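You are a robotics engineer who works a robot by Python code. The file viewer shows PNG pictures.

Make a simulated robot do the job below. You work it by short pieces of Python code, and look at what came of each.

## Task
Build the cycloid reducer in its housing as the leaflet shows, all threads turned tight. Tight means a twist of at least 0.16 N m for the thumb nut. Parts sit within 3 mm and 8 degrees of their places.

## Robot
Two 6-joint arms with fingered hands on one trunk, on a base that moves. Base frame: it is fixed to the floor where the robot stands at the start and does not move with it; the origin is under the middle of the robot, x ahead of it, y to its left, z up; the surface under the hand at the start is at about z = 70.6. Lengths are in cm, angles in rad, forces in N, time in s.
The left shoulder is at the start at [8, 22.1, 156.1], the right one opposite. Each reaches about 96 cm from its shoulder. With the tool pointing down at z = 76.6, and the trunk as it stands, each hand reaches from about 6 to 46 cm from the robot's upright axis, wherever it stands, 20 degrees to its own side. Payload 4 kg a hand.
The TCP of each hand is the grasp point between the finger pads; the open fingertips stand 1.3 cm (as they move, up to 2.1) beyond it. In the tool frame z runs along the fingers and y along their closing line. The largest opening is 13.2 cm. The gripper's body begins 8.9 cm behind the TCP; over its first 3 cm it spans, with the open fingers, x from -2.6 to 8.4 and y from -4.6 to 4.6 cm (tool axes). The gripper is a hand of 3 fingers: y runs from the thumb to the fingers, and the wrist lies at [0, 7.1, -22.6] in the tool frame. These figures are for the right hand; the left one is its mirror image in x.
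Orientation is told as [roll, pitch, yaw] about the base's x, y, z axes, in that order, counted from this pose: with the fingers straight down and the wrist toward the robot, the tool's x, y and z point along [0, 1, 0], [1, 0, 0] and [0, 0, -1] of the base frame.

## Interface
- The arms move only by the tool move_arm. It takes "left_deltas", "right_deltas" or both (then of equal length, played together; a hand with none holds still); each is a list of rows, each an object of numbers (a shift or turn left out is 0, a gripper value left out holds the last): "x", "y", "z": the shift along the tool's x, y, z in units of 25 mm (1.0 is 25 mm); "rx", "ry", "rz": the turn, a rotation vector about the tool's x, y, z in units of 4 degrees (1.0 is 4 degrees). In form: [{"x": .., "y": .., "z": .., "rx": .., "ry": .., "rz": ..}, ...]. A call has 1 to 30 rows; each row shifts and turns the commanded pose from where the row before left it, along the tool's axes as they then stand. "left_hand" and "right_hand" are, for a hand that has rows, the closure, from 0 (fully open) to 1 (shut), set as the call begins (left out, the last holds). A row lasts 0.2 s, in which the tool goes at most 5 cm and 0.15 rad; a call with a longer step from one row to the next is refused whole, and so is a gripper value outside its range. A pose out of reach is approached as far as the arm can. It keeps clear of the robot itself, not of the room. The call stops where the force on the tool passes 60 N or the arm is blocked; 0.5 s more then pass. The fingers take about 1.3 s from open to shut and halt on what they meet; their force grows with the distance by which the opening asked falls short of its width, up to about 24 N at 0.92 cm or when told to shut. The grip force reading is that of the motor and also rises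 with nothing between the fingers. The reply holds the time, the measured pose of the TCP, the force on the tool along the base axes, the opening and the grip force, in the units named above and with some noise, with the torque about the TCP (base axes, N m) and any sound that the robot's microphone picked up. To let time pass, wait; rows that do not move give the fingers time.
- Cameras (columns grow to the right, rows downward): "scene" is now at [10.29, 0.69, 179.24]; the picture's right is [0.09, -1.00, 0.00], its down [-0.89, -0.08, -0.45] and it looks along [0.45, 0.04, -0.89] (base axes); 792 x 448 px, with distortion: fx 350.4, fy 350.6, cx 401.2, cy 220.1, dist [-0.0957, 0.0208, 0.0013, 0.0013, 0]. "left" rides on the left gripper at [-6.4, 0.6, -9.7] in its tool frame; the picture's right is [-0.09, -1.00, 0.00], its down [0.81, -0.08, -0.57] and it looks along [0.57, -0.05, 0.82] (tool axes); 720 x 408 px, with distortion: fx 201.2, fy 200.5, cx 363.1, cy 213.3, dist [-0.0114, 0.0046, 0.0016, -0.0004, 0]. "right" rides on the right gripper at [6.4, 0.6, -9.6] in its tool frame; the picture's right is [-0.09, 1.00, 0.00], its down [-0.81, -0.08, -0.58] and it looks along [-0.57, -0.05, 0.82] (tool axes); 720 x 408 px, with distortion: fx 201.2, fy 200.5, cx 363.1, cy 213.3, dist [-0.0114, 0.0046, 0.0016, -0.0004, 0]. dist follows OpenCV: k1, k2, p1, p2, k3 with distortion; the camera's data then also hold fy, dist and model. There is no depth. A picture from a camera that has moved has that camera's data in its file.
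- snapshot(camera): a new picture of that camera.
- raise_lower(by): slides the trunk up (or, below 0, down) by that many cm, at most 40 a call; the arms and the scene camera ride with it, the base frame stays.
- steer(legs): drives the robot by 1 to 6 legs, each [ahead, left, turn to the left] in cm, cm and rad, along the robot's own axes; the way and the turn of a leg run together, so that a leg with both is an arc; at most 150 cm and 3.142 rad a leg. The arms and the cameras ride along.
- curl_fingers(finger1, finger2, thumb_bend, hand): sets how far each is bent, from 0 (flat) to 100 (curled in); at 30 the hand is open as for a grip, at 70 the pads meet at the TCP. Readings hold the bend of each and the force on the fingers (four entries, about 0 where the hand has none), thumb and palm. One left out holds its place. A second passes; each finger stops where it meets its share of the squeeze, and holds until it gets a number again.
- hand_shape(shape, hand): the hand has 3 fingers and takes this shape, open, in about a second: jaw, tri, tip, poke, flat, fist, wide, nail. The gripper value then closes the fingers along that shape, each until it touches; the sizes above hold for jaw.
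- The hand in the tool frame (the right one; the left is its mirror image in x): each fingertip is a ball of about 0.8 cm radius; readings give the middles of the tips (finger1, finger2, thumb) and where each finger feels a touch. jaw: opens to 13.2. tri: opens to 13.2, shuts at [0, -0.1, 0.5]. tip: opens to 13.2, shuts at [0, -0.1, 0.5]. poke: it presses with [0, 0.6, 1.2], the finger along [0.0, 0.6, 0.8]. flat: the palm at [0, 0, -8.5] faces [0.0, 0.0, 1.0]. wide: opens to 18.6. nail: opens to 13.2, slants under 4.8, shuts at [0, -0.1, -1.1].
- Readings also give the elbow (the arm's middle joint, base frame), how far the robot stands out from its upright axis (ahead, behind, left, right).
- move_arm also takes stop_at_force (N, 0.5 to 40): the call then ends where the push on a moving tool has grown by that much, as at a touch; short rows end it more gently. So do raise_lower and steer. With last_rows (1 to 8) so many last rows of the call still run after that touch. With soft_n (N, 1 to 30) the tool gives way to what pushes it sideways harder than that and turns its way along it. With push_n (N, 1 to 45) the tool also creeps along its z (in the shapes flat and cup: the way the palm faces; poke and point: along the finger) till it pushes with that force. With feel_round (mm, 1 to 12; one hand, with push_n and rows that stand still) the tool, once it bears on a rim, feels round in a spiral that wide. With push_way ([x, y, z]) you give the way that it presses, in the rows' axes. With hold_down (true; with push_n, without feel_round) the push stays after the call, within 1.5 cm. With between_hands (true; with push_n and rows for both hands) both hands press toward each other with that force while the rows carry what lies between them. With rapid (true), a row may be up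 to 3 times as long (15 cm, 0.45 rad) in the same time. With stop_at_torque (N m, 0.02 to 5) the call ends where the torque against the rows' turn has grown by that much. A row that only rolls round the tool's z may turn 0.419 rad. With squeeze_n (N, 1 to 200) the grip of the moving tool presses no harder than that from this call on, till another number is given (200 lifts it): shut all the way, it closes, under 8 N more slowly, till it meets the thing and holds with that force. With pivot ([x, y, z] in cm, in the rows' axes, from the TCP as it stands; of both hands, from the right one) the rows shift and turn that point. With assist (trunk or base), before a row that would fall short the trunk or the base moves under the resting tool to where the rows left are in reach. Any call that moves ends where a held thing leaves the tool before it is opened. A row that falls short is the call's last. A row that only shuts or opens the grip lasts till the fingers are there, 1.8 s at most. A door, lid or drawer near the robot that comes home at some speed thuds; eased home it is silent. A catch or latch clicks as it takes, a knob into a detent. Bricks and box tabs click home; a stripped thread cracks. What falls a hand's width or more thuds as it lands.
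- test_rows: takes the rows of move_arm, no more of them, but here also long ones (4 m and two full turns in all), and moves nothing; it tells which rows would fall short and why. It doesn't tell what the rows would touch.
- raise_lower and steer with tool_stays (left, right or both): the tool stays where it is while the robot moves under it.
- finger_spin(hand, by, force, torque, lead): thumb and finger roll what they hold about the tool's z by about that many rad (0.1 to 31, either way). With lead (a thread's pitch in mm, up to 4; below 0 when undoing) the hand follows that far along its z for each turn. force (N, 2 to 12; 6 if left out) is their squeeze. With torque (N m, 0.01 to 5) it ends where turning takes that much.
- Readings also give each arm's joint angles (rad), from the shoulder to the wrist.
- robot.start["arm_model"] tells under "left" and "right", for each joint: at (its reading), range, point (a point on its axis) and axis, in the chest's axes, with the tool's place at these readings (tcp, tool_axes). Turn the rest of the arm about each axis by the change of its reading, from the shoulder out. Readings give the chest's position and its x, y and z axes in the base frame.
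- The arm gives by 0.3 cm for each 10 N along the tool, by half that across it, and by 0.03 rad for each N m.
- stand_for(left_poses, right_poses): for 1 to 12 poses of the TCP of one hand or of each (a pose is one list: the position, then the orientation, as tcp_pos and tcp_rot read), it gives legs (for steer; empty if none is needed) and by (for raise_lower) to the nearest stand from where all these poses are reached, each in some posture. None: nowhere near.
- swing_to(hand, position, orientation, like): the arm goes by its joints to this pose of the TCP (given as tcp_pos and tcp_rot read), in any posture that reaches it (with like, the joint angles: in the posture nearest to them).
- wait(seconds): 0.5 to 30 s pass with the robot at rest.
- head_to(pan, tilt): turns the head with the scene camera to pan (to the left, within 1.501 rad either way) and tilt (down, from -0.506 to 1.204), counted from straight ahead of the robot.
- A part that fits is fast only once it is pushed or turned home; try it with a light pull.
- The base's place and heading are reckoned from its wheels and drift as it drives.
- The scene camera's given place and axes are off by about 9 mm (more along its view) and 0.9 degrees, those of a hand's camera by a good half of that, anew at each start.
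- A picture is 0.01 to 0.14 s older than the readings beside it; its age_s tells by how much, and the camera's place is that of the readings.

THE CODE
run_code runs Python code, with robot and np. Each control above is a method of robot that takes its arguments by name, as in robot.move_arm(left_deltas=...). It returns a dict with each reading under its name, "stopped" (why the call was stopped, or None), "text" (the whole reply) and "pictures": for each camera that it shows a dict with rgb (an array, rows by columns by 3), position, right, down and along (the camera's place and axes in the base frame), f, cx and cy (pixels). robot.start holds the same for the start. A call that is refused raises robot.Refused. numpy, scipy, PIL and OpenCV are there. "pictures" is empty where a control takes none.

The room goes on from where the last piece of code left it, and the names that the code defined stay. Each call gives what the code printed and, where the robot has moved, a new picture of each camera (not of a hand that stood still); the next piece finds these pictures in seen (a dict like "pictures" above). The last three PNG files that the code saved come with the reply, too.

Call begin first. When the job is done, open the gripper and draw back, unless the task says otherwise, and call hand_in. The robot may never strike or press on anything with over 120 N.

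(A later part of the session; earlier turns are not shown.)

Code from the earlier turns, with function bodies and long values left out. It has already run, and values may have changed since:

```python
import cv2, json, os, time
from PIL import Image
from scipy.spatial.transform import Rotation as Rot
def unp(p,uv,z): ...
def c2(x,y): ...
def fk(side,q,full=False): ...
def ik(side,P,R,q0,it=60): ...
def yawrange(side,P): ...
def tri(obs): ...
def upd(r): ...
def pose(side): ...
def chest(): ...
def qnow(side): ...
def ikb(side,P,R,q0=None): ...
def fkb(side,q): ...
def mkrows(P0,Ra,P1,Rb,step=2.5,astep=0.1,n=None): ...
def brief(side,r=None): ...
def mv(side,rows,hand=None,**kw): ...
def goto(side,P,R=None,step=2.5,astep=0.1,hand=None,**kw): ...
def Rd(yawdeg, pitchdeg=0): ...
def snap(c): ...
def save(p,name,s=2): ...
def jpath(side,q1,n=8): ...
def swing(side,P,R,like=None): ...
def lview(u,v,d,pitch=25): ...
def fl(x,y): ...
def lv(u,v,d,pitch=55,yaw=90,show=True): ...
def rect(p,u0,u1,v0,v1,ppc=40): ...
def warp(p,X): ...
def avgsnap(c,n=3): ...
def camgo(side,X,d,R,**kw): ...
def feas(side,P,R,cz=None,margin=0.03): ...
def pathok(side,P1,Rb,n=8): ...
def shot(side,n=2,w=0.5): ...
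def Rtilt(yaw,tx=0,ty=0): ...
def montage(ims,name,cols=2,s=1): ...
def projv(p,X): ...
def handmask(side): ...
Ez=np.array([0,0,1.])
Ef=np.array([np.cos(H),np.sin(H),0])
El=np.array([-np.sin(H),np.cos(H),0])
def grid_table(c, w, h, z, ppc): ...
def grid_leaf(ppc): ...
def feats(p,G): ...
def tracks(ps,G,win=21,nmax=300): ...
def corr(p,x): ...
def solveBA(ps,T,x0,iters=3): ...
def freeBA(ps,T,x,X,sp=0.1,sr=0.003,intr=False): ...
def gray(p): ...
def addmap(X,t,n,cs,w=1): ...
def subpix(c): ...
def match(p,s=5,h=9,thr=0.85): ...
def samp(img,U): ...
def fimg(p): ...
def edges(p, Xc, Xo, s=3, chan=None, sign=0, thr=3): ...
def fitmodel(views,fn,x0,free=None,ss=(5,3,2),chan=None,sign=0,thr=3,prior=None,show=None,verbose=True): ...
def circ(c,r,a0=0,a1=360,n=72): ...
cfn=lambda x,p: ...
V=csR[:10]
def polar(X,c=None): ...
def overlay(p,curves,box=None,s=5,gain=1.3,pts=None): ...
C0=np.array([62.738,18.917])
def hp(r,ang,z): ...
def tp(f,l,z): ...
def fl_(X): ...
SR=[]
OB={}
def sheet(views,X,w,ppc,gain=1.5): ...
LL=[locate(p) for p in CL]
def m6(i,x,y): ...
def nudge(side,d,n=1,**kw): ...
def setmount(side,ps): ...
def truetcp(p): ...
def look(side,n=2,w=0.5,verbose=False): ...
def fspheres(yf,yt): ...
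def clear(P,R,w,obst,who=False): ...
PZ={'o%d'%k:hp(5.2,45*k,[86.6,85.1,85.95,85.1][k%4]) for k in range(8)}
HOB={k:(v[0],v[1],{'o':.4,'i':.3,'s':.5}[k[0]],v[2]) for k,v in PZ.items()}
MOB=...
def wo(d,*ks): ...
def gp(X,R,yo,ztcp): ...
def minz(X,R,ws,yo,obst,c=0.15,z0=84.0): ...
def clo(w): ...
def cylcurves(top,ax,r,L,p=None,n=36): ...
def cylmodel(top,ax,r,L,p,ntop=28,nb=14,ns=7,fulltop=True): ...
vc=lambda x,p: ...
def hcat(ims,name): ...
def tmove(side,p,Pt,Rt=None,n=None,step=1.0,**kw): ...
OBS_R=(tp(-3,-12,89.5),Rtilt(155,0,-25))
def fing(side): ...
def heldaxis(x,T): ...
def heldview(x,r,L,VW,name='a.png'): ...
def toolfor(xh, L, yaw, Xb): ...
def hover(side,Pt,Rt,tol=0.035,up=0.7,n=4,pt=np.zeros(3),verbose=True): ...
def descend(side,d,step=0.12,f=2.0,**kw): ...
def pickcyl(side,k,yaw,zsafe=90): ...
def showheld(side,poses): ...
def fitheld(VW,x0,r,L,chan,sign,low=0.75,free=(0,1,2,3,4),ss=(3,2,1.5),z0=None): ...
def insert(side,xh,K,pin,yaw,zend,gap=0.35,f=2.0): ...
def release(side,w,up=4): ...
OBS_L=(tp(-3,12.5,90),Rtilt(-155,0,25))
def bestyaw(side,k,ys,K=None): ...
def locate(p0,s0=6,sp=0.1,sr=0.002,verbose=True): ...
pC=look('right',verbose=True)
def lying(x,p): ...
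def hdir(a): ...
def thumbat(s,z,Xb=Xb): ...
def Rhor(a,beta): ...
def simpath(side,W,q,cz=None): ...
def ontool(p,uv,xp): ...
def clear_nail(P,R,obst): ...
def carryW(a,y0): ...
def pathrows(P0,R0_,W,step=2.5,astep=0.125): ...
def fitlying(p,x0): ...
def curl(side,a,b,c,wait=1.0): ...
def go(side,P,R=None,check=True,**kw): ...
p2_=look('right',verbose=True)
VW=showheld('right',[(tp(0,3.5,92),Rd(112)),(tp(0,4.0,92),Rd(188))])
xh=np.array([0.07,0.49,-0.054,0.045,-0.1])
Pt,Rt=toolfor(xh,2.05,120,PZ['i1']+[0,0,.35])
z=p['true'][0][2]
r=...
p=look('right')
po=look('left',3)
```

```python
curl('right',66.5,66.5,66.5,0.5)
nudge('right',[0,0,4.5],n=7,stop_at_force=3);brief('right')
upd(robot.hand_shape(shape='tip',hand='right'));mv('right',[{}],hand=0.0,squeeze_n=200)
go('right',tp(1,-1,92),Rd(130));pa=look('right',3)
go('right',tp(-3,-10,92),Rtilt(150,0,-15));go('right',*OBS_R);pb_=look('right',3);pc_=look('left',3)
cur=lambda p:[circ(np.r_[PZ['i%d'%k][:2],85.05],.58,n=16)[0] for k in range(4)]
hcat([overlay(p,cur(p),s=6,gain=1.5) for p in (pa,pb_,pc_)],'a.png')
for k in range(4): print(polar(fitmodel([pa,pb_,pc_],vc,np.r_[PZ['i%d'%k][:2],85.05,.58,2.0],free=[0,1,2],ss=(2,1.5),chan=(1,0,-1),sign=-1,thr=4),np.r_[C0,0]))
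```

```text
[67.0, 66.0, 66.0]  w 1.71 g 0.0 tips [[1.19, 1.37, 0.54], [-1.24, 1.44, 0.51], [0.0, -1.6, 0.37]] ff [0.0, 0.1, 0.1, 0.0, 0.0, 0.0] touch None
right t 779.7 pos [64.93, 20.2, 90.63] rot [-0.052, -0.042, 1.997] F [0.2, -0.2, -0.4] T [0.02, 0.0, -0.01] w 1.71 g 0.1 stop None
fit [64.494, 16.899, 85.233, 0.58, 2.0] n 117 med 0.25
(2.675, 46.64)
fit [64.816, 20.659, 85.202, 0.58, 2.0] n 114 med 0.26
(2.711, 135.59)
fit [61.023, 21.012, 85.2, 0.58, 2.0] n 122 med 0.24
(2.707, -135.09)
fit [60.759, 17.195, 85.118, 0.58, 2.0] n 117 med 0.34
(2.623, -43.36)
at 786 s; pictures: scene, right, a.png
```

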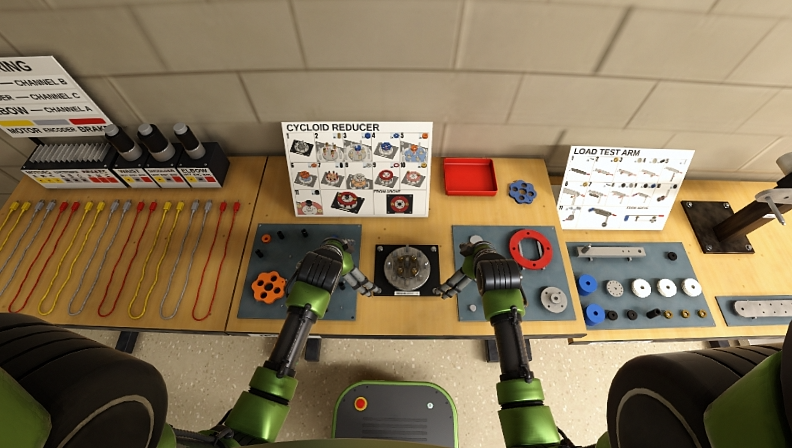

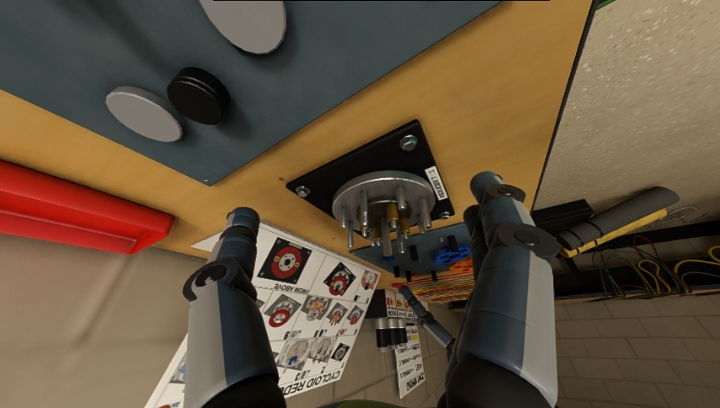

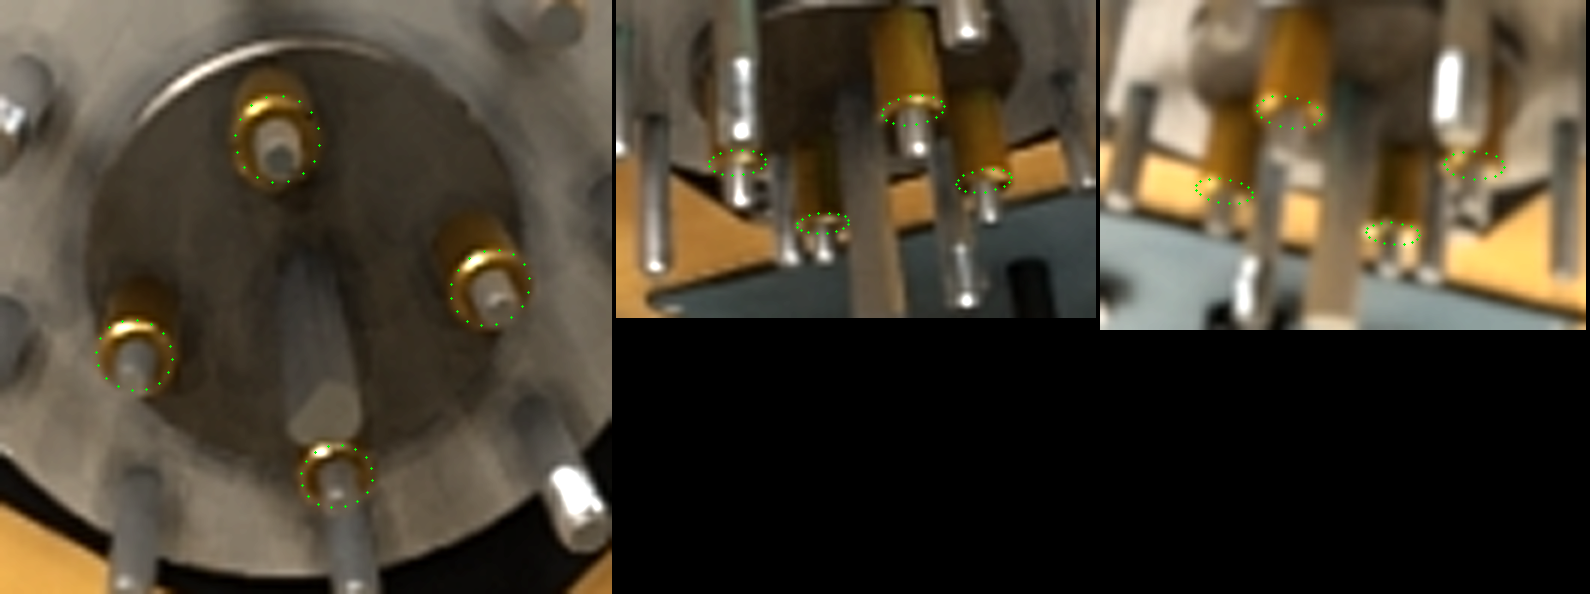

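```python
def dshape(c,r,fd,ang,Rm=None,na=26,nf=8):
    # D outline; the flat faces housing angle ang at distance fd from the middle
    al=np.degrees(np.arccos(np.clip(fd/r,-1,.99)));a=np.linspace(ang+al+8,ang+360-al-8,na);N=np.array([hdir(v) for v in a]);Tg=np.cross(Ez,N)
    n=hdir(ang);t=np.cross(Ez,n);h=np.sqrt(max(r*r-fd*fd,.01))*.75;s=np.linspace(-h,h,nf)
    return np.array(c)+np.vstack([r*N,fd*n+s[:,None]*t]),np.vstack([N,np.tile(n,(nf,1))]),np.vstack([Tg,np.tile(t,(nf,1))])
Vs=V+[pa,VW[3][0]]
xs_=fitmodel(Vs,lambda x,p:dshape(x[:3],x[3],x[4],x[5],na=20,nf=14),np.r_[C0,88.19,.5,.33,1],ss=(1.5,1.5,1),thr=2)
G=grid_table(xs_,2.4,2.4,xs_[2],200);im=np.clip((np.mean([warp(c,G) for c in Vs],0)-30)*3,0,255).astype('u1')
for X_ in dshape(xs_[:3],*xs_[3:])[0]: d=X_-G[0,0];cv2.circle(im,(int(-d@El*200),int(-d@Ef*200)),2,(0,255,0),-1)
ims=[im]
EB=[]
for yaw,ty,o,z in ((-165,-20,3,88),(-130,-10,2,87.5),(-100,0,0,86.5)):
    R=Rtilt(yaw,0,ty);go('left',np.r_[(OB['eccB']+Rd(yaw)[:,0]*o)[:2],z+1],R);EB.append(look('left',3,verbose=True))
def eccm(x,p,flip=0):
    # x: cx,cy,ztop,R,e,lobe angle,rh,fd
    a=cylmodel(np.array(x[:3]),Ez,x[3],0.95,p,ntop=30,nb=4,ns=1,fulltop=False);a=tuple(v[:30] for v in a)
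    b=dshape(np.array(x[:3])-hdir(x[5])*x[4],x[6],x[7],x[5]+flip,na=20,nf=10)
    return np.vstack([a[0],b[0]]),np.vstack([a[1],-b[1]]),np.vstack([a[2],b[2]])
xe=fitmodel(EB+[LL[2]],eccm,np.r_[OB['eccB'],1.3,.38,172,.52,.35],ss=(3,2,1.5),chan=(-1,0,1),sign=-1)
hcat(ims+[overlay(p,[eccm(xe,p)[0]],s=6,gain=1.3) for p in EB],'a.png')
```

```text
fit [62.736, 18.922, 88.197, 0.496, 0.302, 0.125] n 398 med 0.12
loc n 37 table 5 med 0.22 dpos [-0.218 -0.097 -0.034] drot [ 0.4  0.5 -1.4] sd 0.026
loc n 59 table 7 med 0.17 dpos [-0.156 -0.145 -0.089] drot [-0.   1.3 -1.6] sd 0.015
loc n 33 table 1 med 0.13 dpos [-0.304  0.031 -0.133] drot [ 0.5  1.  -0.5] sd 0.035
fit [73.544, 39.945, 81.803, 1.305, 0.372, 161.117, 0.434, 0.272] n 240 med 0.14
at 794 s; pictures: scene, left, a.png
```

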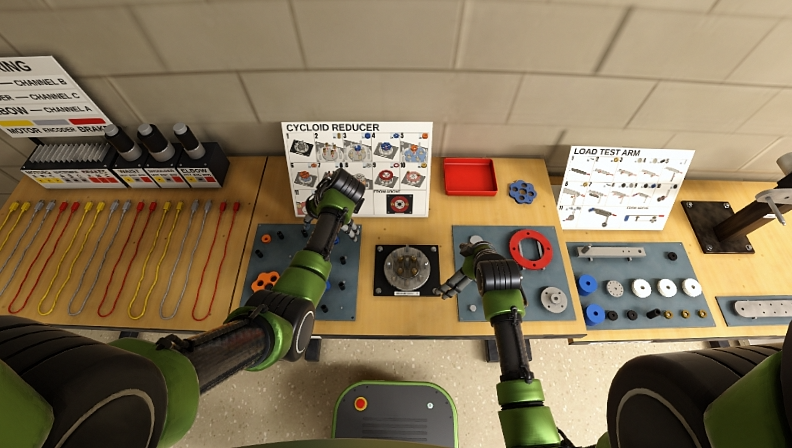

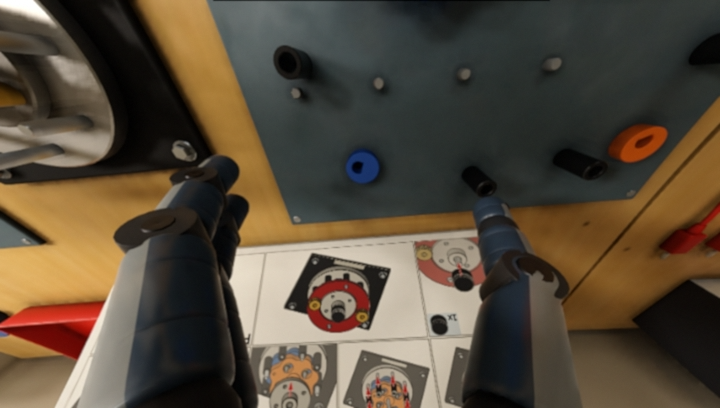

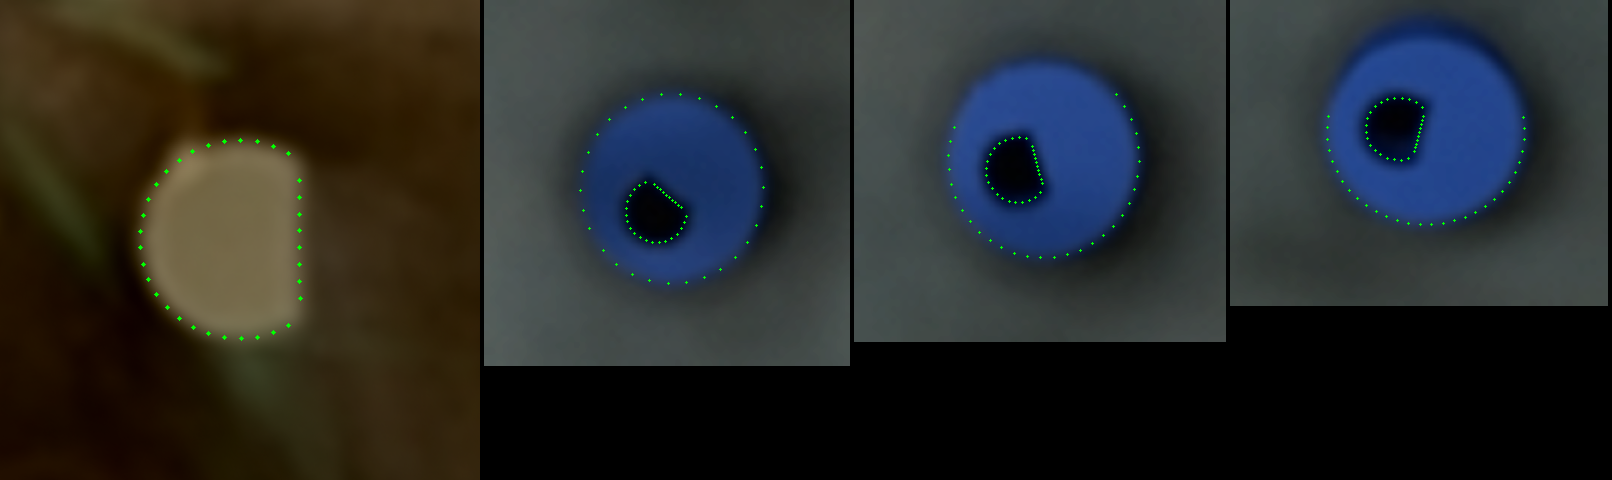

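```python
def fimg(p):
    if 'fl' not in p: p['fl']=((np.asarray(p['rgb'])/255.)**2.2*255*2).astype('f4')
    return p['fl']
xe=fitmodel(EB+[LL[2]],eccm,xe,ss=(2,1.5),chan=(-.5,0,1),sign=-1,thr=1.5)
def eccm2(x,p):
    a=cylmodel(np.array(x[:3]),Ez,x[3],0.95,p,ntop=30,nb=4,ns=1,fulltop=False);a=tuple(v[:30] for v in a)
    b=dshape(np.array([x[4],x[5],x[2]]),x[7],x[8],x[6],na=20,nf=10)
    return np.vstack([a[0],b[0]]),np.vstack([a[1],-b[1]]),np.vstack([a[2],b[2]])
h=xe[:3]-hdir(xe[5])*xe[4]
y=fitmodel(EB+[LL[2]],eccm2,np.r_[xe[:4],h[:2],xe[5:]],ss=(2,1.5),chan=(-.5,0,1),sign=-1,thr=1.5);print(polar(y[:2],y[4:6]))
X_=unp(p2_,(162,129),81.7)
PED=fitmodel([p2_,SR[0],SR[3],SR[4],SR[5],SR[6],pC],cfn,np.r_[X_,.85],ss=(4,2,1.5),chan=(.33,.33,.33),sign=-1);print(fl_(PED))
for y in (-100,-130,-160,-175,-190): print(y,feas('left',np.r_[PED[:2],82.8],Rd(y)),feas('left',np.r_[PED[:2],86],Rd(y)),clear(np.r_[PED[:2],82.8],Rd(y),3.4,MOB,True))
for y in (-70,-85,-100,-115,-130): print(y,feas('left',np.r_[xe[:2],82.2],Rd(y)),feas('left',np.r_[xe[:2],88],Rd(y)),clear(np.r_[xe[:2],82.1],Rd(y),3.4,wo(MOB,'eccB'),True))
for k in range(4): HOB['b%d'%k]=(*PZ['i%d'%k][:2],.6,85.15)
Xe=hp(.36,0,0)
print([(y,float(minz(Xe,Rd(y),(2.2,3.0),.18,wo(HOB,'s')))) for y in range(90,200,10)])
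```

```text
fit [73.531, 39.932, 81.777, 1.262, 0.356, 163.627, 0.528, 0.36] n 240 med 0.08
fit [73.531, 39.933, 81.775, 1.263, 73.399, 39.602, 163.437, 0.528, 0.36] n 240 med 0.08
(0.356, 163.82)
fit [49.838, 1.984, 81.757, 0.826] n 482 med 0.31
[-11.181 -18.114]
-100 [] [] (-0.48, 'nut1')
-130 [array([-1.09 ,  0.69 ,  0.   ,  0.358, -0.646, -1.4  , -0.949])] [array([-1.09 ,  0.556,  0.   ,  0.711, -0.635, -1.576, -1.08 ])] (0.56, 'nut1')
-160 [array([-1.099,  0.454,  0.   ,  0.781, -0.74 , -1.238, -1.44 ])] [array([-1.099,  0.403,  0.   ,  0.964, -0.715, -1.336, -1.531])] (1.99, 'nut1')
-175 [array([-1.09 ,  0.381,  0.   ,  0.899, -0.729, -1.097, -1.68 ])] [array([-1.09 ,  0.34 ,  0.   ,  1.06 , -0.694, -1.188, -1.766])] (2.34, 'nut1')
-190 [array([-1.071,  0.322,  0.   ,  0.987, -0.667, -0.945, -1.945])] [array([-1.071,  0.287,  0.   ,  1.136, -0.622, -1.036, -2.027])] (1.68, 'nut1')
-70 [array([-0.18 ,  0.579,  0.   ,  0.544, -0.588, -1.533, -0.893])] [array([-0.18 ,  0.455,  0.   ,  0.941, -0.599, -1.759, -1.046])] (3.61, 'peg2')
-85 [array([-0.194,  0.483,  0.   ,  0.713, -0.67 , -1.457, -1.12 ])] [array([-0.194,  0.393,  0.   ,  1.038, -0.667, -1.641, -1.265])] (3.49, 'peg3')
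-100 [array([-0.2  ,  0.402,  0.   ,  0.845, -0.72 , -1.341, -1.34 ])] [array([-0.2  ,  0.332,  0.   ,  1.13 , -0.699, -1.504, -1.482])] (2.62, 'peg3')
-115 [array([-0.196,  0.332,  0.   ,  0.953, -0.733, -1.2  , -1.564])] [array([-0.196,  0.273,  0.   ,  1.214, -0.693, -1.353, -1.703])] (1.85, 'peg3')
-130 [array([-0.181,  0.272,  0.   ,  1.04 , -0.702, -1.044, -1.807])] [array([-0.181,  0.221,  0.   ,  1.286, -0.643, -1.197, -1.942])] (1.36, 'r3')
[(90, 87.4), (100, 87.5), (110, 87.4), (120, 87.2), (130, 87.4), (140, 87.5), (150, 87.5), (160, 87.5), (170, 87.4), (180, 87.5), (190, 87.5)]
at 794 s; pictures: none, as the robot has not moved
```

```python
go('right',tp(-3,-20,94),Rd(150));go('right',tp(2,-42,97),Rd(125))
R=Rtilt(-70,2,0)
go('left',gp(xe[:3],R,.18,86),R,hand=clo(3.5));go('left',gp(xe[:3],R,.18,84),R)
p=look('left',verbose=True)
xe=fitmodel([p],eccm,xe,free=[0,1,5],ss=(3,2,1.5),chan=(-.5,0,1),sign=-1,thr=1.5)
r=tmove('left',p,gp(xe[:3],R,.18,82.6),R,step=.5,stop_at_force=3)
r=descend('left',0.9,step=.07,f=2);fing('left')
p=look('left');xe=fitmodel([p],eccm,xe,free=[0,1,5],ss=(2,1.5),chan=(-.5,0,1),sign=-1,thr=1.5);print(p['true'][0],p['true'][1].T@(xe[:3]-p['true'][0]))
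Image.fromarray(overlay(p,[eccm(xe,p)[0]],box=(290,150,430,250),s=5,gain=1.5)).save('a.png')
```

```text
loc n 14 table 2 med 0.22 dpos [-0.255  0.007 -0.035] drot [ 0.9 -0.8 -1.2] sd 0.027
fit [73.546, 39.957, 81.777, 1.262, 0.356, 164.231, 0.528, 0.36] n 60 med 0.11
left t 805.9 pos [73.79, 40.15, 82.21] rot [-0.002, 0.031, -1.317] F [-0.6, 0.4, 2.7] T [-0.03, -0.04, -0.03] w 3.43 g 0.1 stop stopped in row 9 (left hand): the force on the tool changed by as much as was asked; the commanded pose now lies on the row's line, as far along as the tool got
  w 3.43 g 0.1 tips [[-1.23, 2.45, 0.46], [1.18, 2.46, 0.53], [0.01, -2.67, 0.42]] ff [1.3, 1.4, 0.0, 0.1, 0.0, 0.0] touch [[-1.16, 2.48, 1.56], [1.2, 2.46, 1.53], None]
fit [73.571, 39.97, 81.777, 1.262, 0.356, 162.381, 0.528, 0.36] n 60 med 0.10
[73.554 40.131 82.203] [-0.022  0.175  0.42 ]
at 806 s; pictures: scene, right, left, a.png
```

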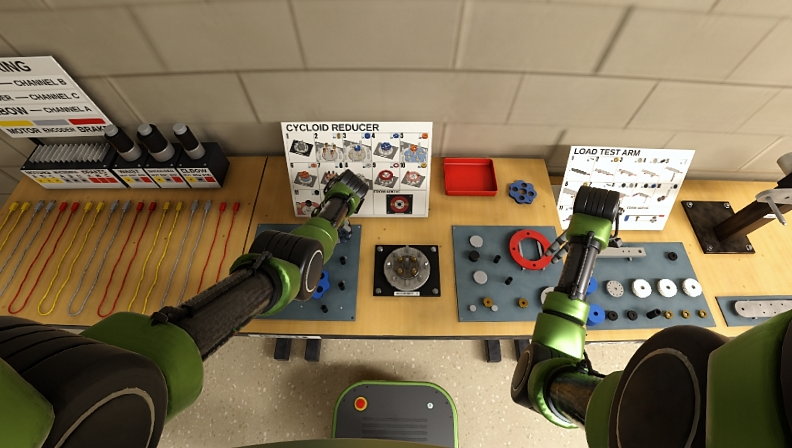

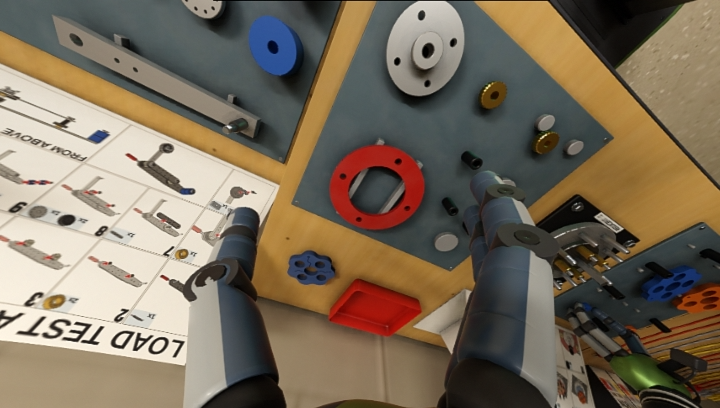

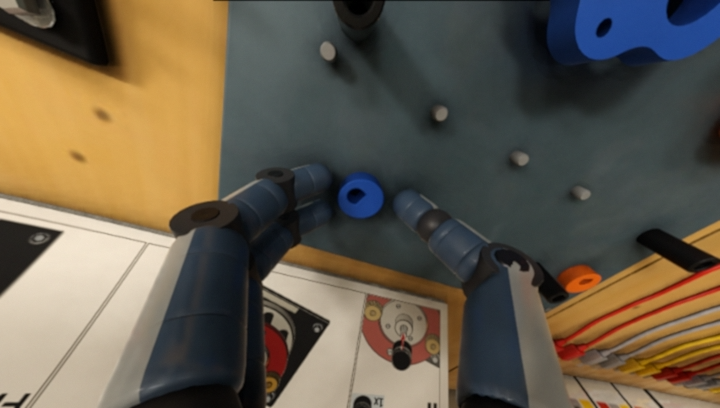

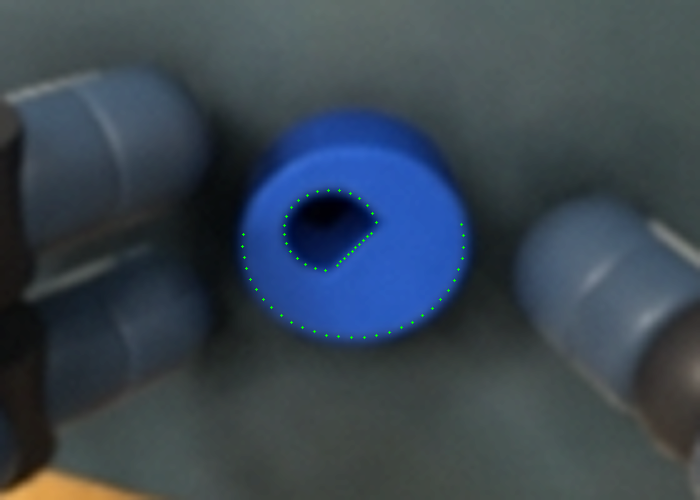

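```python
nudge('left',[0,0,0.4])
mv('left',[dict(rx=-4.5/4)])
r=descend('left',0.9,step=.07,f=2.5);fing('left')
r=mv('left',[{}]*3,push_n=4);fing('left')
r=mv('left',[{}]*8,hand=1.0,squeeze_n=4,push_n=4);brief('left');fing('left')
nudge('left',[0,0,0.5],n=2);upd(robot.wait(seconds=0.5));fing('left');ims=[snap('left')['rgb'][160:250,310:410]]
upd(robot.wait(seconds=5));fing('left');ims.append(snap('left')['rgb'][160:250,310:410])
upd(robot.wait(seconds=5));fing('left');ims.append(snap('left')['rgb'][160:250,310:410])
montage(ims,'a.png',3,4)
```

```text
left t 810.3 pos [73.76, 40.12, 82.2] rot [-0.001, -0.044, -1.327] F [0.3, 0.7, 0.5] T [0.02, -0.04, 0.01] w 3.44 g 0.1 stop stopped in row 9 (left hand): the force on the tool changed by as much as was asked; the commanded pose now lies on the row's line, as far along as the tool got
  w 3.44 g 0.1 tips [[-1.23, 2.45, 0.46], [1.17, 2.49, 0.47], [0.01, -2.67, 0.42]] ff [0.0, 0.1, 0.0, 0.0, 0.5, 0.0] touch [None, None, [0.1, -2.9, 1.57]]
  w 3.37 g 0.1 tips [[-1.23, 2.45, 0.46], [1.17, 2.49, 0.47], [0.03, -2.56, 0.41]] ff [0.0, 0.1, 0.1, 0.1, 5.6, 0.0] touch [None, None, [0.03, -2.88, 1.55]]
left t 813.9 pos [73.73, 39.97, 82.2] rot [0.001, -0.042, -1.324] F [-0.5, 0.5, 4.1] T [0.03, 0.0, 0.02] w 1.88 g 3.8 stop None
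  w 1.88 g 3.8 tips [[-1.19, 1.6, 0.55], [1.15, 1.72, 0.53], [0.0, -1.84, 0.37]] ff [2.4, 2.5, 0.0, 0.0, 7.0, 0.0] touch [[-0.69, 1.23, 0.63], [0.77, 1.18, 0.61], [-0.01, -1.36, 0.73]]
  w 1.81 g 3.9 tips [[-1.19, 1.6, 0.55], [1.15, 1.72, 0.53], [0.0, -1.84, 0.37]] ff [2.2, 2.3, 0.1, 0.1, 4.2, 0.0] touch [[-0.7, 1.16, 0.6], [0.78, 1.19, 0.56], [0.02, -1.13, 0.41]]
  w 1.84 g 4.0 tips [[-1.19, 1.58, 0.47], [1.15, 1.72, 0.53], [-0.04, -1.87, 0.38]] ff [2.4, 2.5, 0.0, 0.0, 4.8, 0.0] touch [[-0.7, 1.09, 0.58], [0.74, 1.11, 0.66], [0.01, -1.13, 0.48]]
  w 1.83 g 4.3 tips [[-1.19, 1.58, 0.47], [1.15, 1.72, 0.53], [-0.04, -1.87, 0.38]] ff [2.5, 2.4, 0.0, 0.1, 4.6, 0.1] touch [[-0.73, 1.05, 0.56], [0.75, 1.19, 0.64], [0.04, -1.2, 0.52]]
at 825 s; pictures: scene, left, a.png
```

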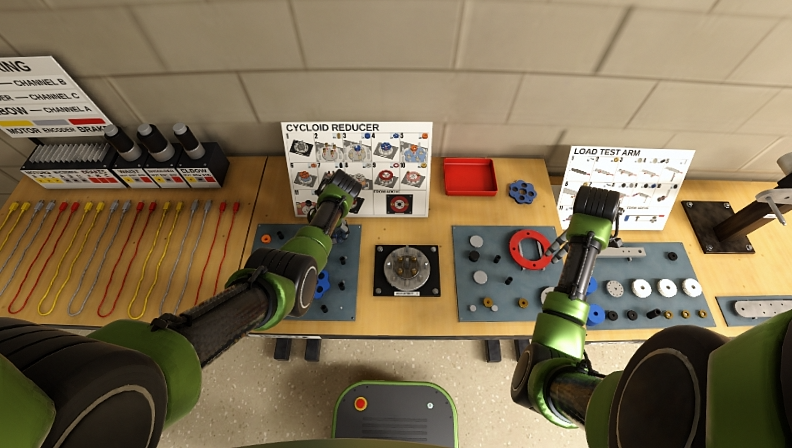

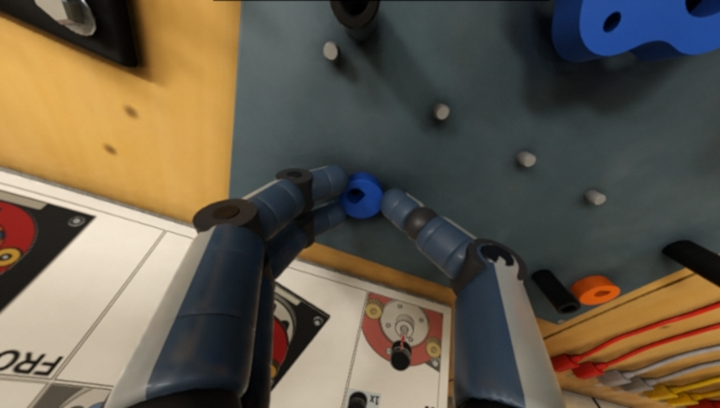

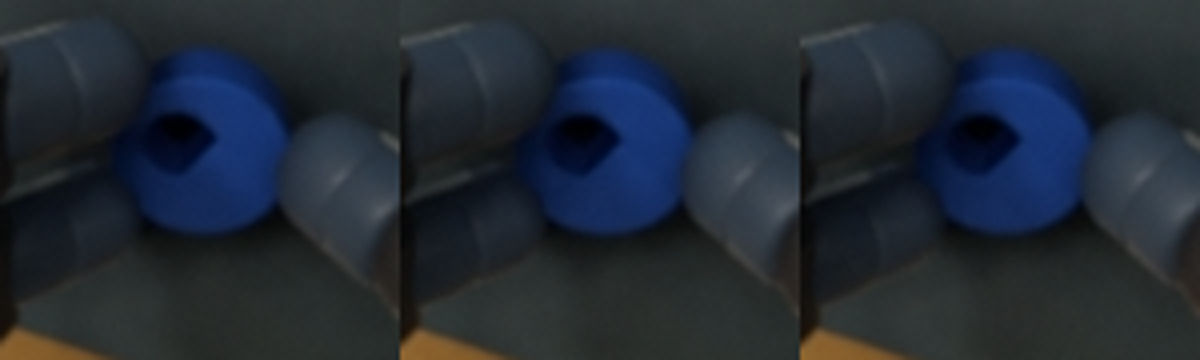

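```python
P,R=pose('left');Rb=Rtilt(-190,-2.5,0)
W=[(P+[0,0,3.5],R),(tp(-11.5,10,86.2),Rtilt(-135,-2.5,0)),(gp(PED[:3],Rb,.12,85.5),Rb),(gp(PED[:3],Rb,.12,83.9),Rb)]
simpath('left',[(P,R)]+W,qnow('left'))
rows=pathrows(P,R,W,2.2,.1);print(len(rows))
for i in range(0,len(rows),30):
    r=mv('left',rows[i:i+30]);assert not r['stopped'],r['stopped']
brief('left');fing('left')
r=descend('left',1.1,step=.1,f=1.5);fing('left')
mv('left',[{}],hand=clo(3.6),squeeze_n=200);upd(robot.wait(seconds=0.5))
nudge('left',[0,0,5],n=4)
go('left',tp(-6,2,93),Rd(-165),hand=0);go('left',*OBS_L)
go('right',np.r_[PED[:2]+Rd(163)[:2,0]*-1,89],Rd(163));p=look('right',3,verbose=True)
y=fitmodel([p],eccm,np.r_[PED[:2],82.76,1.263,.356,43,.528,.36],free=[0,1,5],ss=(5,3,2,1.5),chan=(-.5,0,1),sign=-1,thr=1.5)
Image.fromarray(overlay(p,[eccm(y,p)[0]],s=6,gain=1.3)).save('a.png')
```

```text
-> [ 8.912 22.101] 85.94 err 0.0001 q6min -1.68 q4min 0.68 [-0.163  0.458  0.     0.884 -0.565 -1.679 -1.028]
 -> [-11.5  10. ] 86.2 err 0.0001 q6min -1.68 q4min 1.01 [-0.655 -0.167  0.     1.686 -0.653 -1.45  -1.643]
 -> [-11.063 -18.135] 85.5 err 0.0000 q6min -1.43 q4min 1.10 [-1.056  0.31   0.     1.098 -0.578 -1.035 -2.053]
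 -> [-11.063 -18.135] 83.9 err 0.0000 q6min -1.03 q4min 1.03 [-1.056  0.327  0.     1.025 -0.598 -0.988 -2.016]
28
left t 831.6 pos [49.78, 1.77, 84.12] rot [0.004, -0.042, 2.868] F [-0.2, 1.0, 1.5] T [0.0, 0.01, 0.01] w 1.83 g 4.1 stop None
  w 1.83 g 4.1 tips [[-1.19, 1.58, 0.47], [1.15, 1.72, 0.53], [-0.04, -1.87, 0.38]] ff [2.2, 2.4, 0.0, 0.0, 4.3, 0.0] touch [[-0.7, 1.14, 0.51], [0.79, 1.14, 0.61], [0.06, -1.19, 0.53]]
left t 834.6 pos [49.93, 1.89, 83.07] rot [0.004, -0.042, 2.868] F [-0.3, 0.9, -0.2] T [0.02, 0.01, -0.01] w 1.84 g 4.5 stop stopped in row 11 (left hand): the force on the tool changed by as much as was asked; the commanded pose now lies on the row's line, as far along as the tool got
  w 1.84 g 4.5 tips [[-1.19, 1.58, 0.47], [1.15, 1.72, 0.53], [-0.04, -1.87, 0.38]] ff [2.5, 2.6, 0.1, 0.0, 4.6, 0.0] touch [[-0.72, 1.08, 0.61], [0.84, 1.09, 0.56], [-0.04, -1.18, 0.54]]
loc n 34 table 18 med 0.19 dpos [0.121 0.135 0.044] drot [-0.8  2.2 -0.2] sd 0.039
fit [49.625, 1.945, 82.76, 1.263, 0.356, 43.476, 0.528, 0.36] n 60 med 0.08
at 845 s; pictures: scene, right, left, a.png
```

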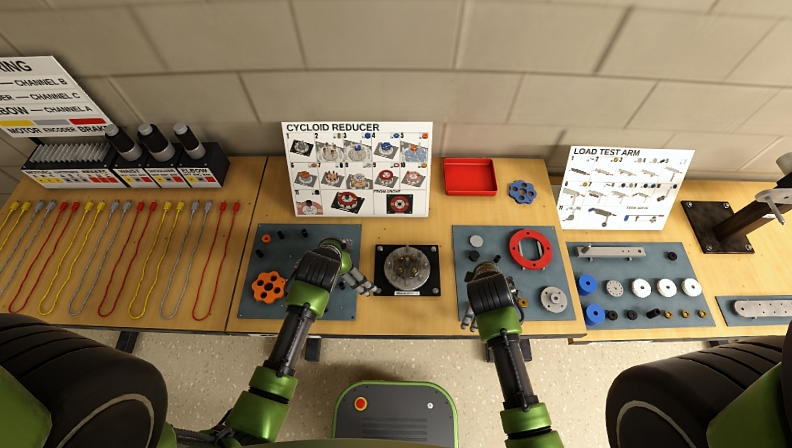

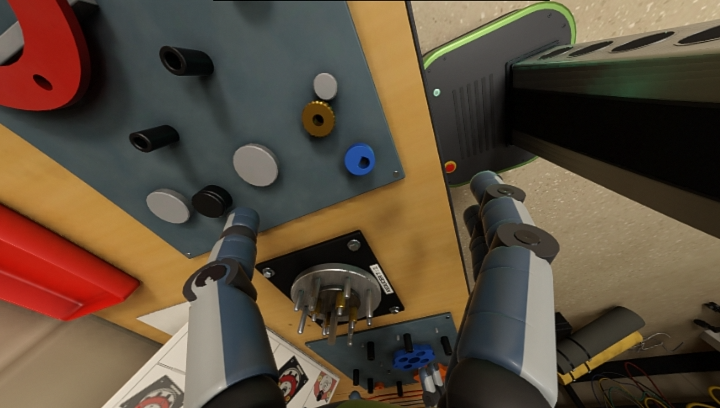

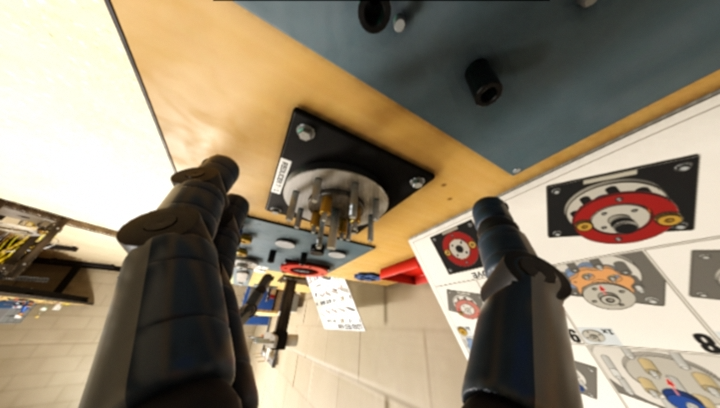

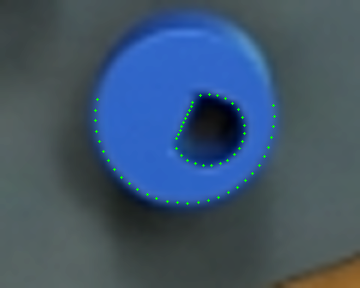

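```python
pA=p
go('right',gp(y[:3],Rd(110),.15,87),Rd(110),hand=clo(3.6));pB=look('right',3,verbose=True)
R=Rd(163)
go('right',gp(y[:3],R,.15,85.3),R);pC_=look('right',3,verbose=True)
y=fitmodel([pA,pB,pC_],eccm,y,ss=(3,2,1.5),chan=(-.5,0,1),sign=-1,thr=1.5)
y1=fitmodel([pC_],eccm,y,free=[0,1,5],ss=(2,1.5),chan=(-.5,0,1),sign=-1,thr=1.5)
r=tmove('right',pC_,gp(y1[:3],R,.12,y[2]+0.05),R,step=.5,stop_at_force=3);brief('right')
p=look('right');y1=fitmodel([p],eccm,y1,free=[0,1,5],ss=(2,1.5),chan=(-.5,0,1),sign=-1,thr=1.5);print(p['true'][1].T@(y1[:3]-p['true'][0]))
mv('right',[{}],hand=1.0,squeeze_n=7);upd(robot.wait(seconds=1.2));fing('right')
mv('right',[{}],hand=1.0,squeeze_n=12);upd(robot.wait(seconds=0.6));fing('right')
p=look('right');y2=fitmodel([p],eccm,y1,free=[0,1,5],ss=(3,2,1.5),chan=(-.5,0,1),sign=-1,thr=1.5);ze=(p['true'][1].T@(y2[:3]-p['true'][0]));print(ze)
nudge('right',[0,0,1.0],n=2);upd(robot.wait(seconds=1));fing('right')
Image.fromarray(overlay(p,[eccm(y2,p)[0]],s=8,gain=1.3)).save('a.png')
```

```text
loc n 20 table 7 med 0.20 dpos [ 0.122  0.099 -0.036] drot [ 0.5 -0.6  0.8] sd 0.059
loc n 20 table 16 med 0.28 dpos [0.126 0.156 0.134] drot [-0.6 -0.7 -0.1] sd 0.055
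fit [49.623, 1.948, 82.822, 1.245, 0.351, 45.029, 0.537, 0.356] n 180 med 0.11
fit [49.636, 1.968, 82.822, 1.245, 0.351, 46.132, 0.537, 0.356] n 60 med 0.07
right t 852.5 pos [49.76, 1.64, 82.84] rot [-0.001, -0.004, 2.751] F [-0.1, -0.2, -0.4] T [0.02, 0.06, -0.02] w 3.56 g 0.1 stop None
fit [49.592, 1.947, 82.822, 1.245, 0.351, 44.6, 0.537, 0.356] n 60 med 0.08
[0.048 0.104 0.045]
  w 1.71 g 4.3 tips [[1.26, 1.56, 0.49], [-1.2, 1.74, 0.61], [0.02, -1.74, 0.38]] ff [2.2, 3.6, 0.0, 0.0, 5.9, 0.1] touch [[0.85, 1.08, 0.47], [-0.77, 1.3, 0.64], [-0.11, -1.11, 0.46]]
  w 1.73 g 8.7 tips [[1.26, 1.56, 0.49], [-1.2, 1.74, 0.61], [0.03, -1.64, 0.36]] ff [4.0, 5.5, 0.1, 0.1, 9.1, 0.0] touch [[0.77, 1.12, 0.5], [-0.86, 1.3, 0.63], [-0.15, -1.18, 0.43]]
fit [49.413, 2.006, 82.822, 1.245, 0.351, 45.322, 0.537, 0.356] n 55 med 0.18
[0.008 0.292 0.083]
  w 1.73 g 8.2 tips [[1.26, 1.56, 0.49], [-1.2, 1.74, 0.61], [0.03, -1.64, 0.36]] ff [3.9, 5.5, 0.1, 0.1, 8.9, 0.0] touch [[0.85, 1.16, 0.52], [-0.8, 1.3, 0.62], [-0.15, -1.15, 0.38]]
at 860 s; pictures: scene, right, a.png
```

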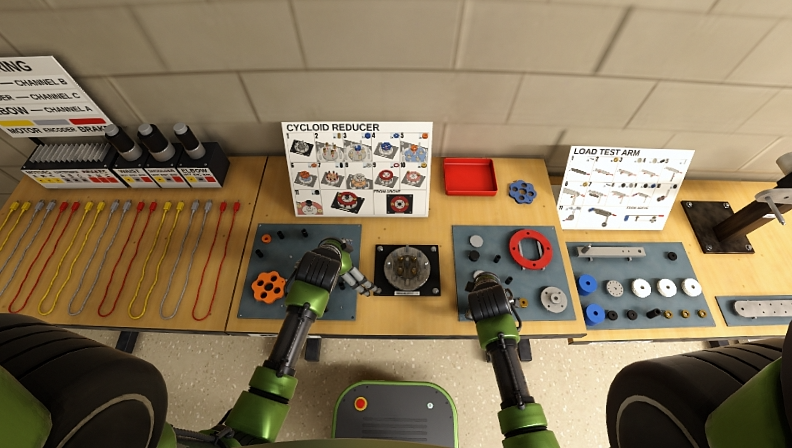

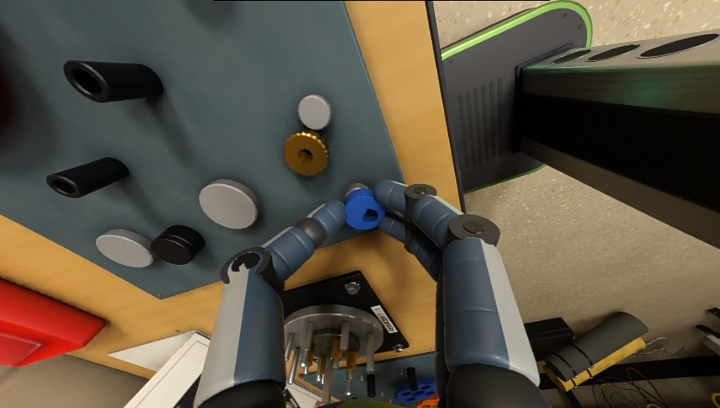

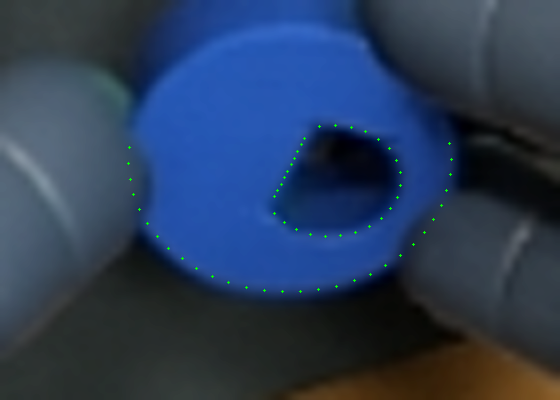

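```python
def partT(T,Th,x):
    # Th=(t,R) part in tool; x = small change in the part's own frame
    t,Rh=Th;return T[0]+T[1]@(t+Rh@np.array(x[:3])),T[1]@Rh@Rot.from_rotvec(x[3:6]).as_matrix()
def posed(model,W,p,*a):
    q=dict(position=W[1].T@(p['position']-W[0]),own=p.get('own'));X,N,Tg=model(q,*a);return X@W[1].T+W[0],N@W[1].T,Tg@W[1].T
def fitpart(VW,Th,model,chan,sign,sig=(.3,.3,.1,.02,.02,.1),ss=(3,2,1.5),thr=1.5):
    vs=[]
    for p,T in VW:
        q=dict(p);q['T']=T;q['own']=np.linalg.norm(p['position']-T[0])<12.6;q.pop('mask',None);vs.append(q)
    x=fitmodel(vs,lambda x,p:posed(model,partT(p['T'],Th,x),p),np.zeros(6),ss=ss,chan=chan,sign=sign,thr=thr,prior=lambda y:0.3*y/np.array(sig))
    return partT((np.zeros(3),np.eye(3)),Th,x)
def partview(VW,Th,model,name='a.png',s=7,gain=1.3,extra=[]):
    ims=[]
    for p,T in VW:
        q=dict(p);q['own']=np.linalg.norm(p['position']-T[0])<12.6;ims.append(overlay(p,[posed(model,partT(T,Th,np.zeros(6)),q)[0]]+extra,s=s,gain=gain))
    hcat(ims,name)
def cat(*ms): return tuple(np.vstack([m[i] for m in ms]) for i in range(3))
def inv(m): return m[0],-m[1],m[2]
def eccmodel(lobe):
    def f(q):
        c=hdir(lobe)*.353
        if q['own']: return cat(tuple(v[:30] for v in cylmodel(c,Ez,1.25,.98,q,ntop=30,fulltop=False)),inv(dshape(np.zeros(3),.535,.356,0,na=20,nf=12)))
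        return cylmodel(c,Ez,1.25,.98,q,ntop=12,nb=16,ns=5,fulltop=False)
    return f
def Rz(a): return Rot.from_euler('z',a,degrees=True).as_matrix()
P,R=p['true'];Th=(R.T@(y2[:3]-hdir(y2[5])*.353-P),R.T@Rz(y2[5]))
def toolT(Th,Xw,ang=0.0):
    R=Rz(ang)@Th[1].T;return np.array(Xw)-R@Th[0],R
EM=eccmodel(0)
go('right',pose('right')[0]+[0,0,7],step=1.2)
VW=showheld('right',[(tp(0,3.0,91.5),Rd(175)),toolT(Th,np.r_[C0,90.8],.6)]);fing('right')
Th=fitpart(VW,Th,EM,(-.5,0,1),-1);print(Th[0],np.degrees(Rot.from_matrix(Rd(118)@Th[1]).as_rotvec()))
partview(VW,Th,EM)
```

```text
w 1.61 g 8.0 tips [[1.22, 1.51, 0.52], [-1.2, 1.74, 0.61], [0.01, -1.73, 0.46]] ff [4.5, 4.9, 0.0, 0.0, 8.4, 0.0] touch [[0.84, 1.02, 0.51], [-0.74, 1.24, 0.67], [-0.09, -1.2, 0.37]]
fit [0.062, -0.03, -0.107, -0.19, -0.046, 0.035] n 146 med 0.35
[-0.201  0.553  0.191] [-11.033  -2.471   2.262]
at 872 s; pictures: scene, right, a.png
```

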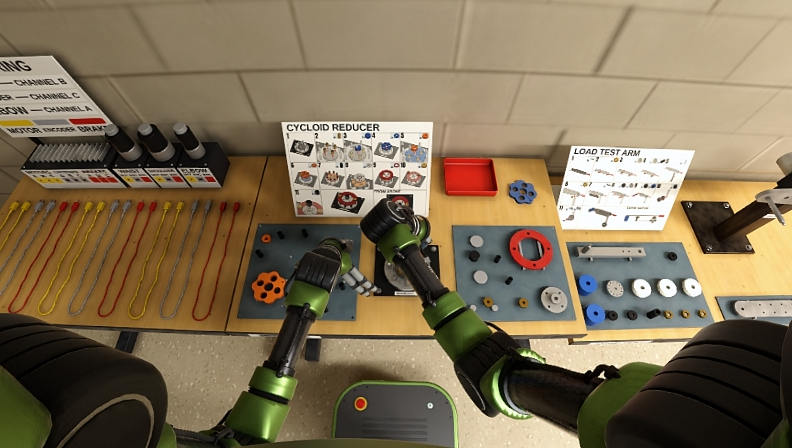

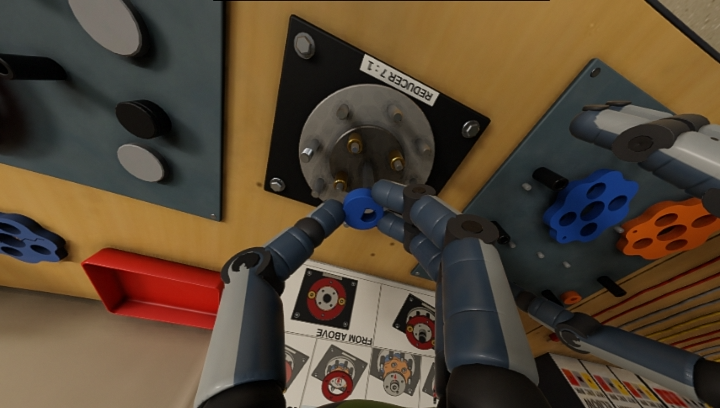

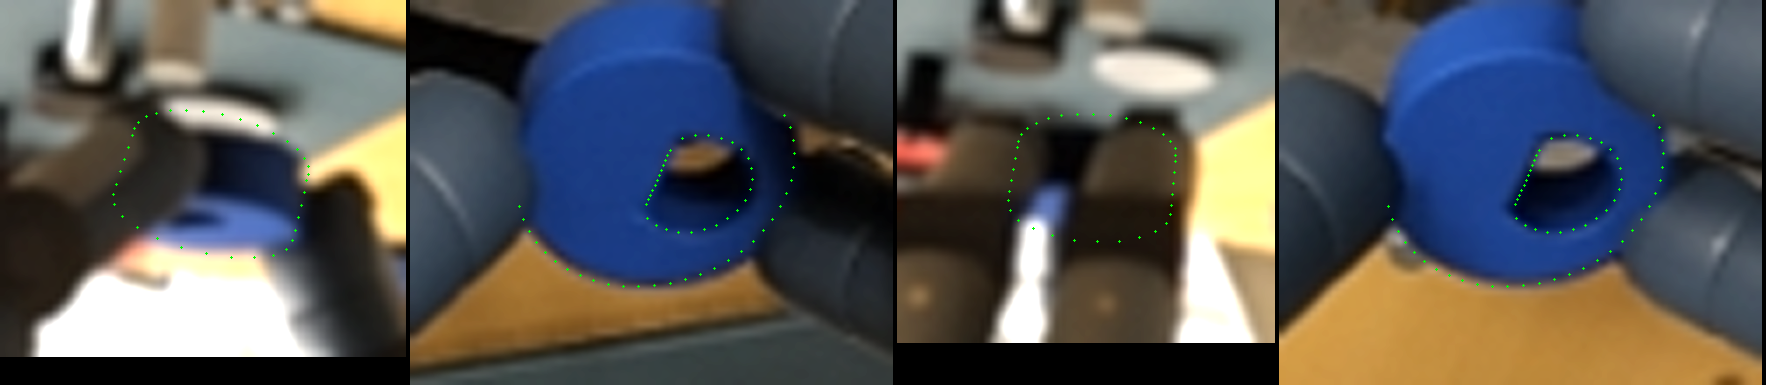

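```python
P,R=p['true'];Th0=(R.T@(y2[:3]-hdir(y2[5])*.353-P),R.T@Rz(y2[5]))
def eccwire(lobe):
    def f(q):
        c=hdir(lobe)*.353
        return cat(circ(c,1.25,n=36),circ(c-[0,0,.98],1.25,n=36),dshape(np.zeros(3),.535,.356,0,na=14,nf=5),dshape(np.array([0,0,-.98]),.535,.356,0,na=14,nf=5))
    return f
partview([(p,p['true']),VW[3],VW[0]],Th0,eccwire(0),s=8,gain=1.6)
```

```text
at 872 s; pictures: a.png
```

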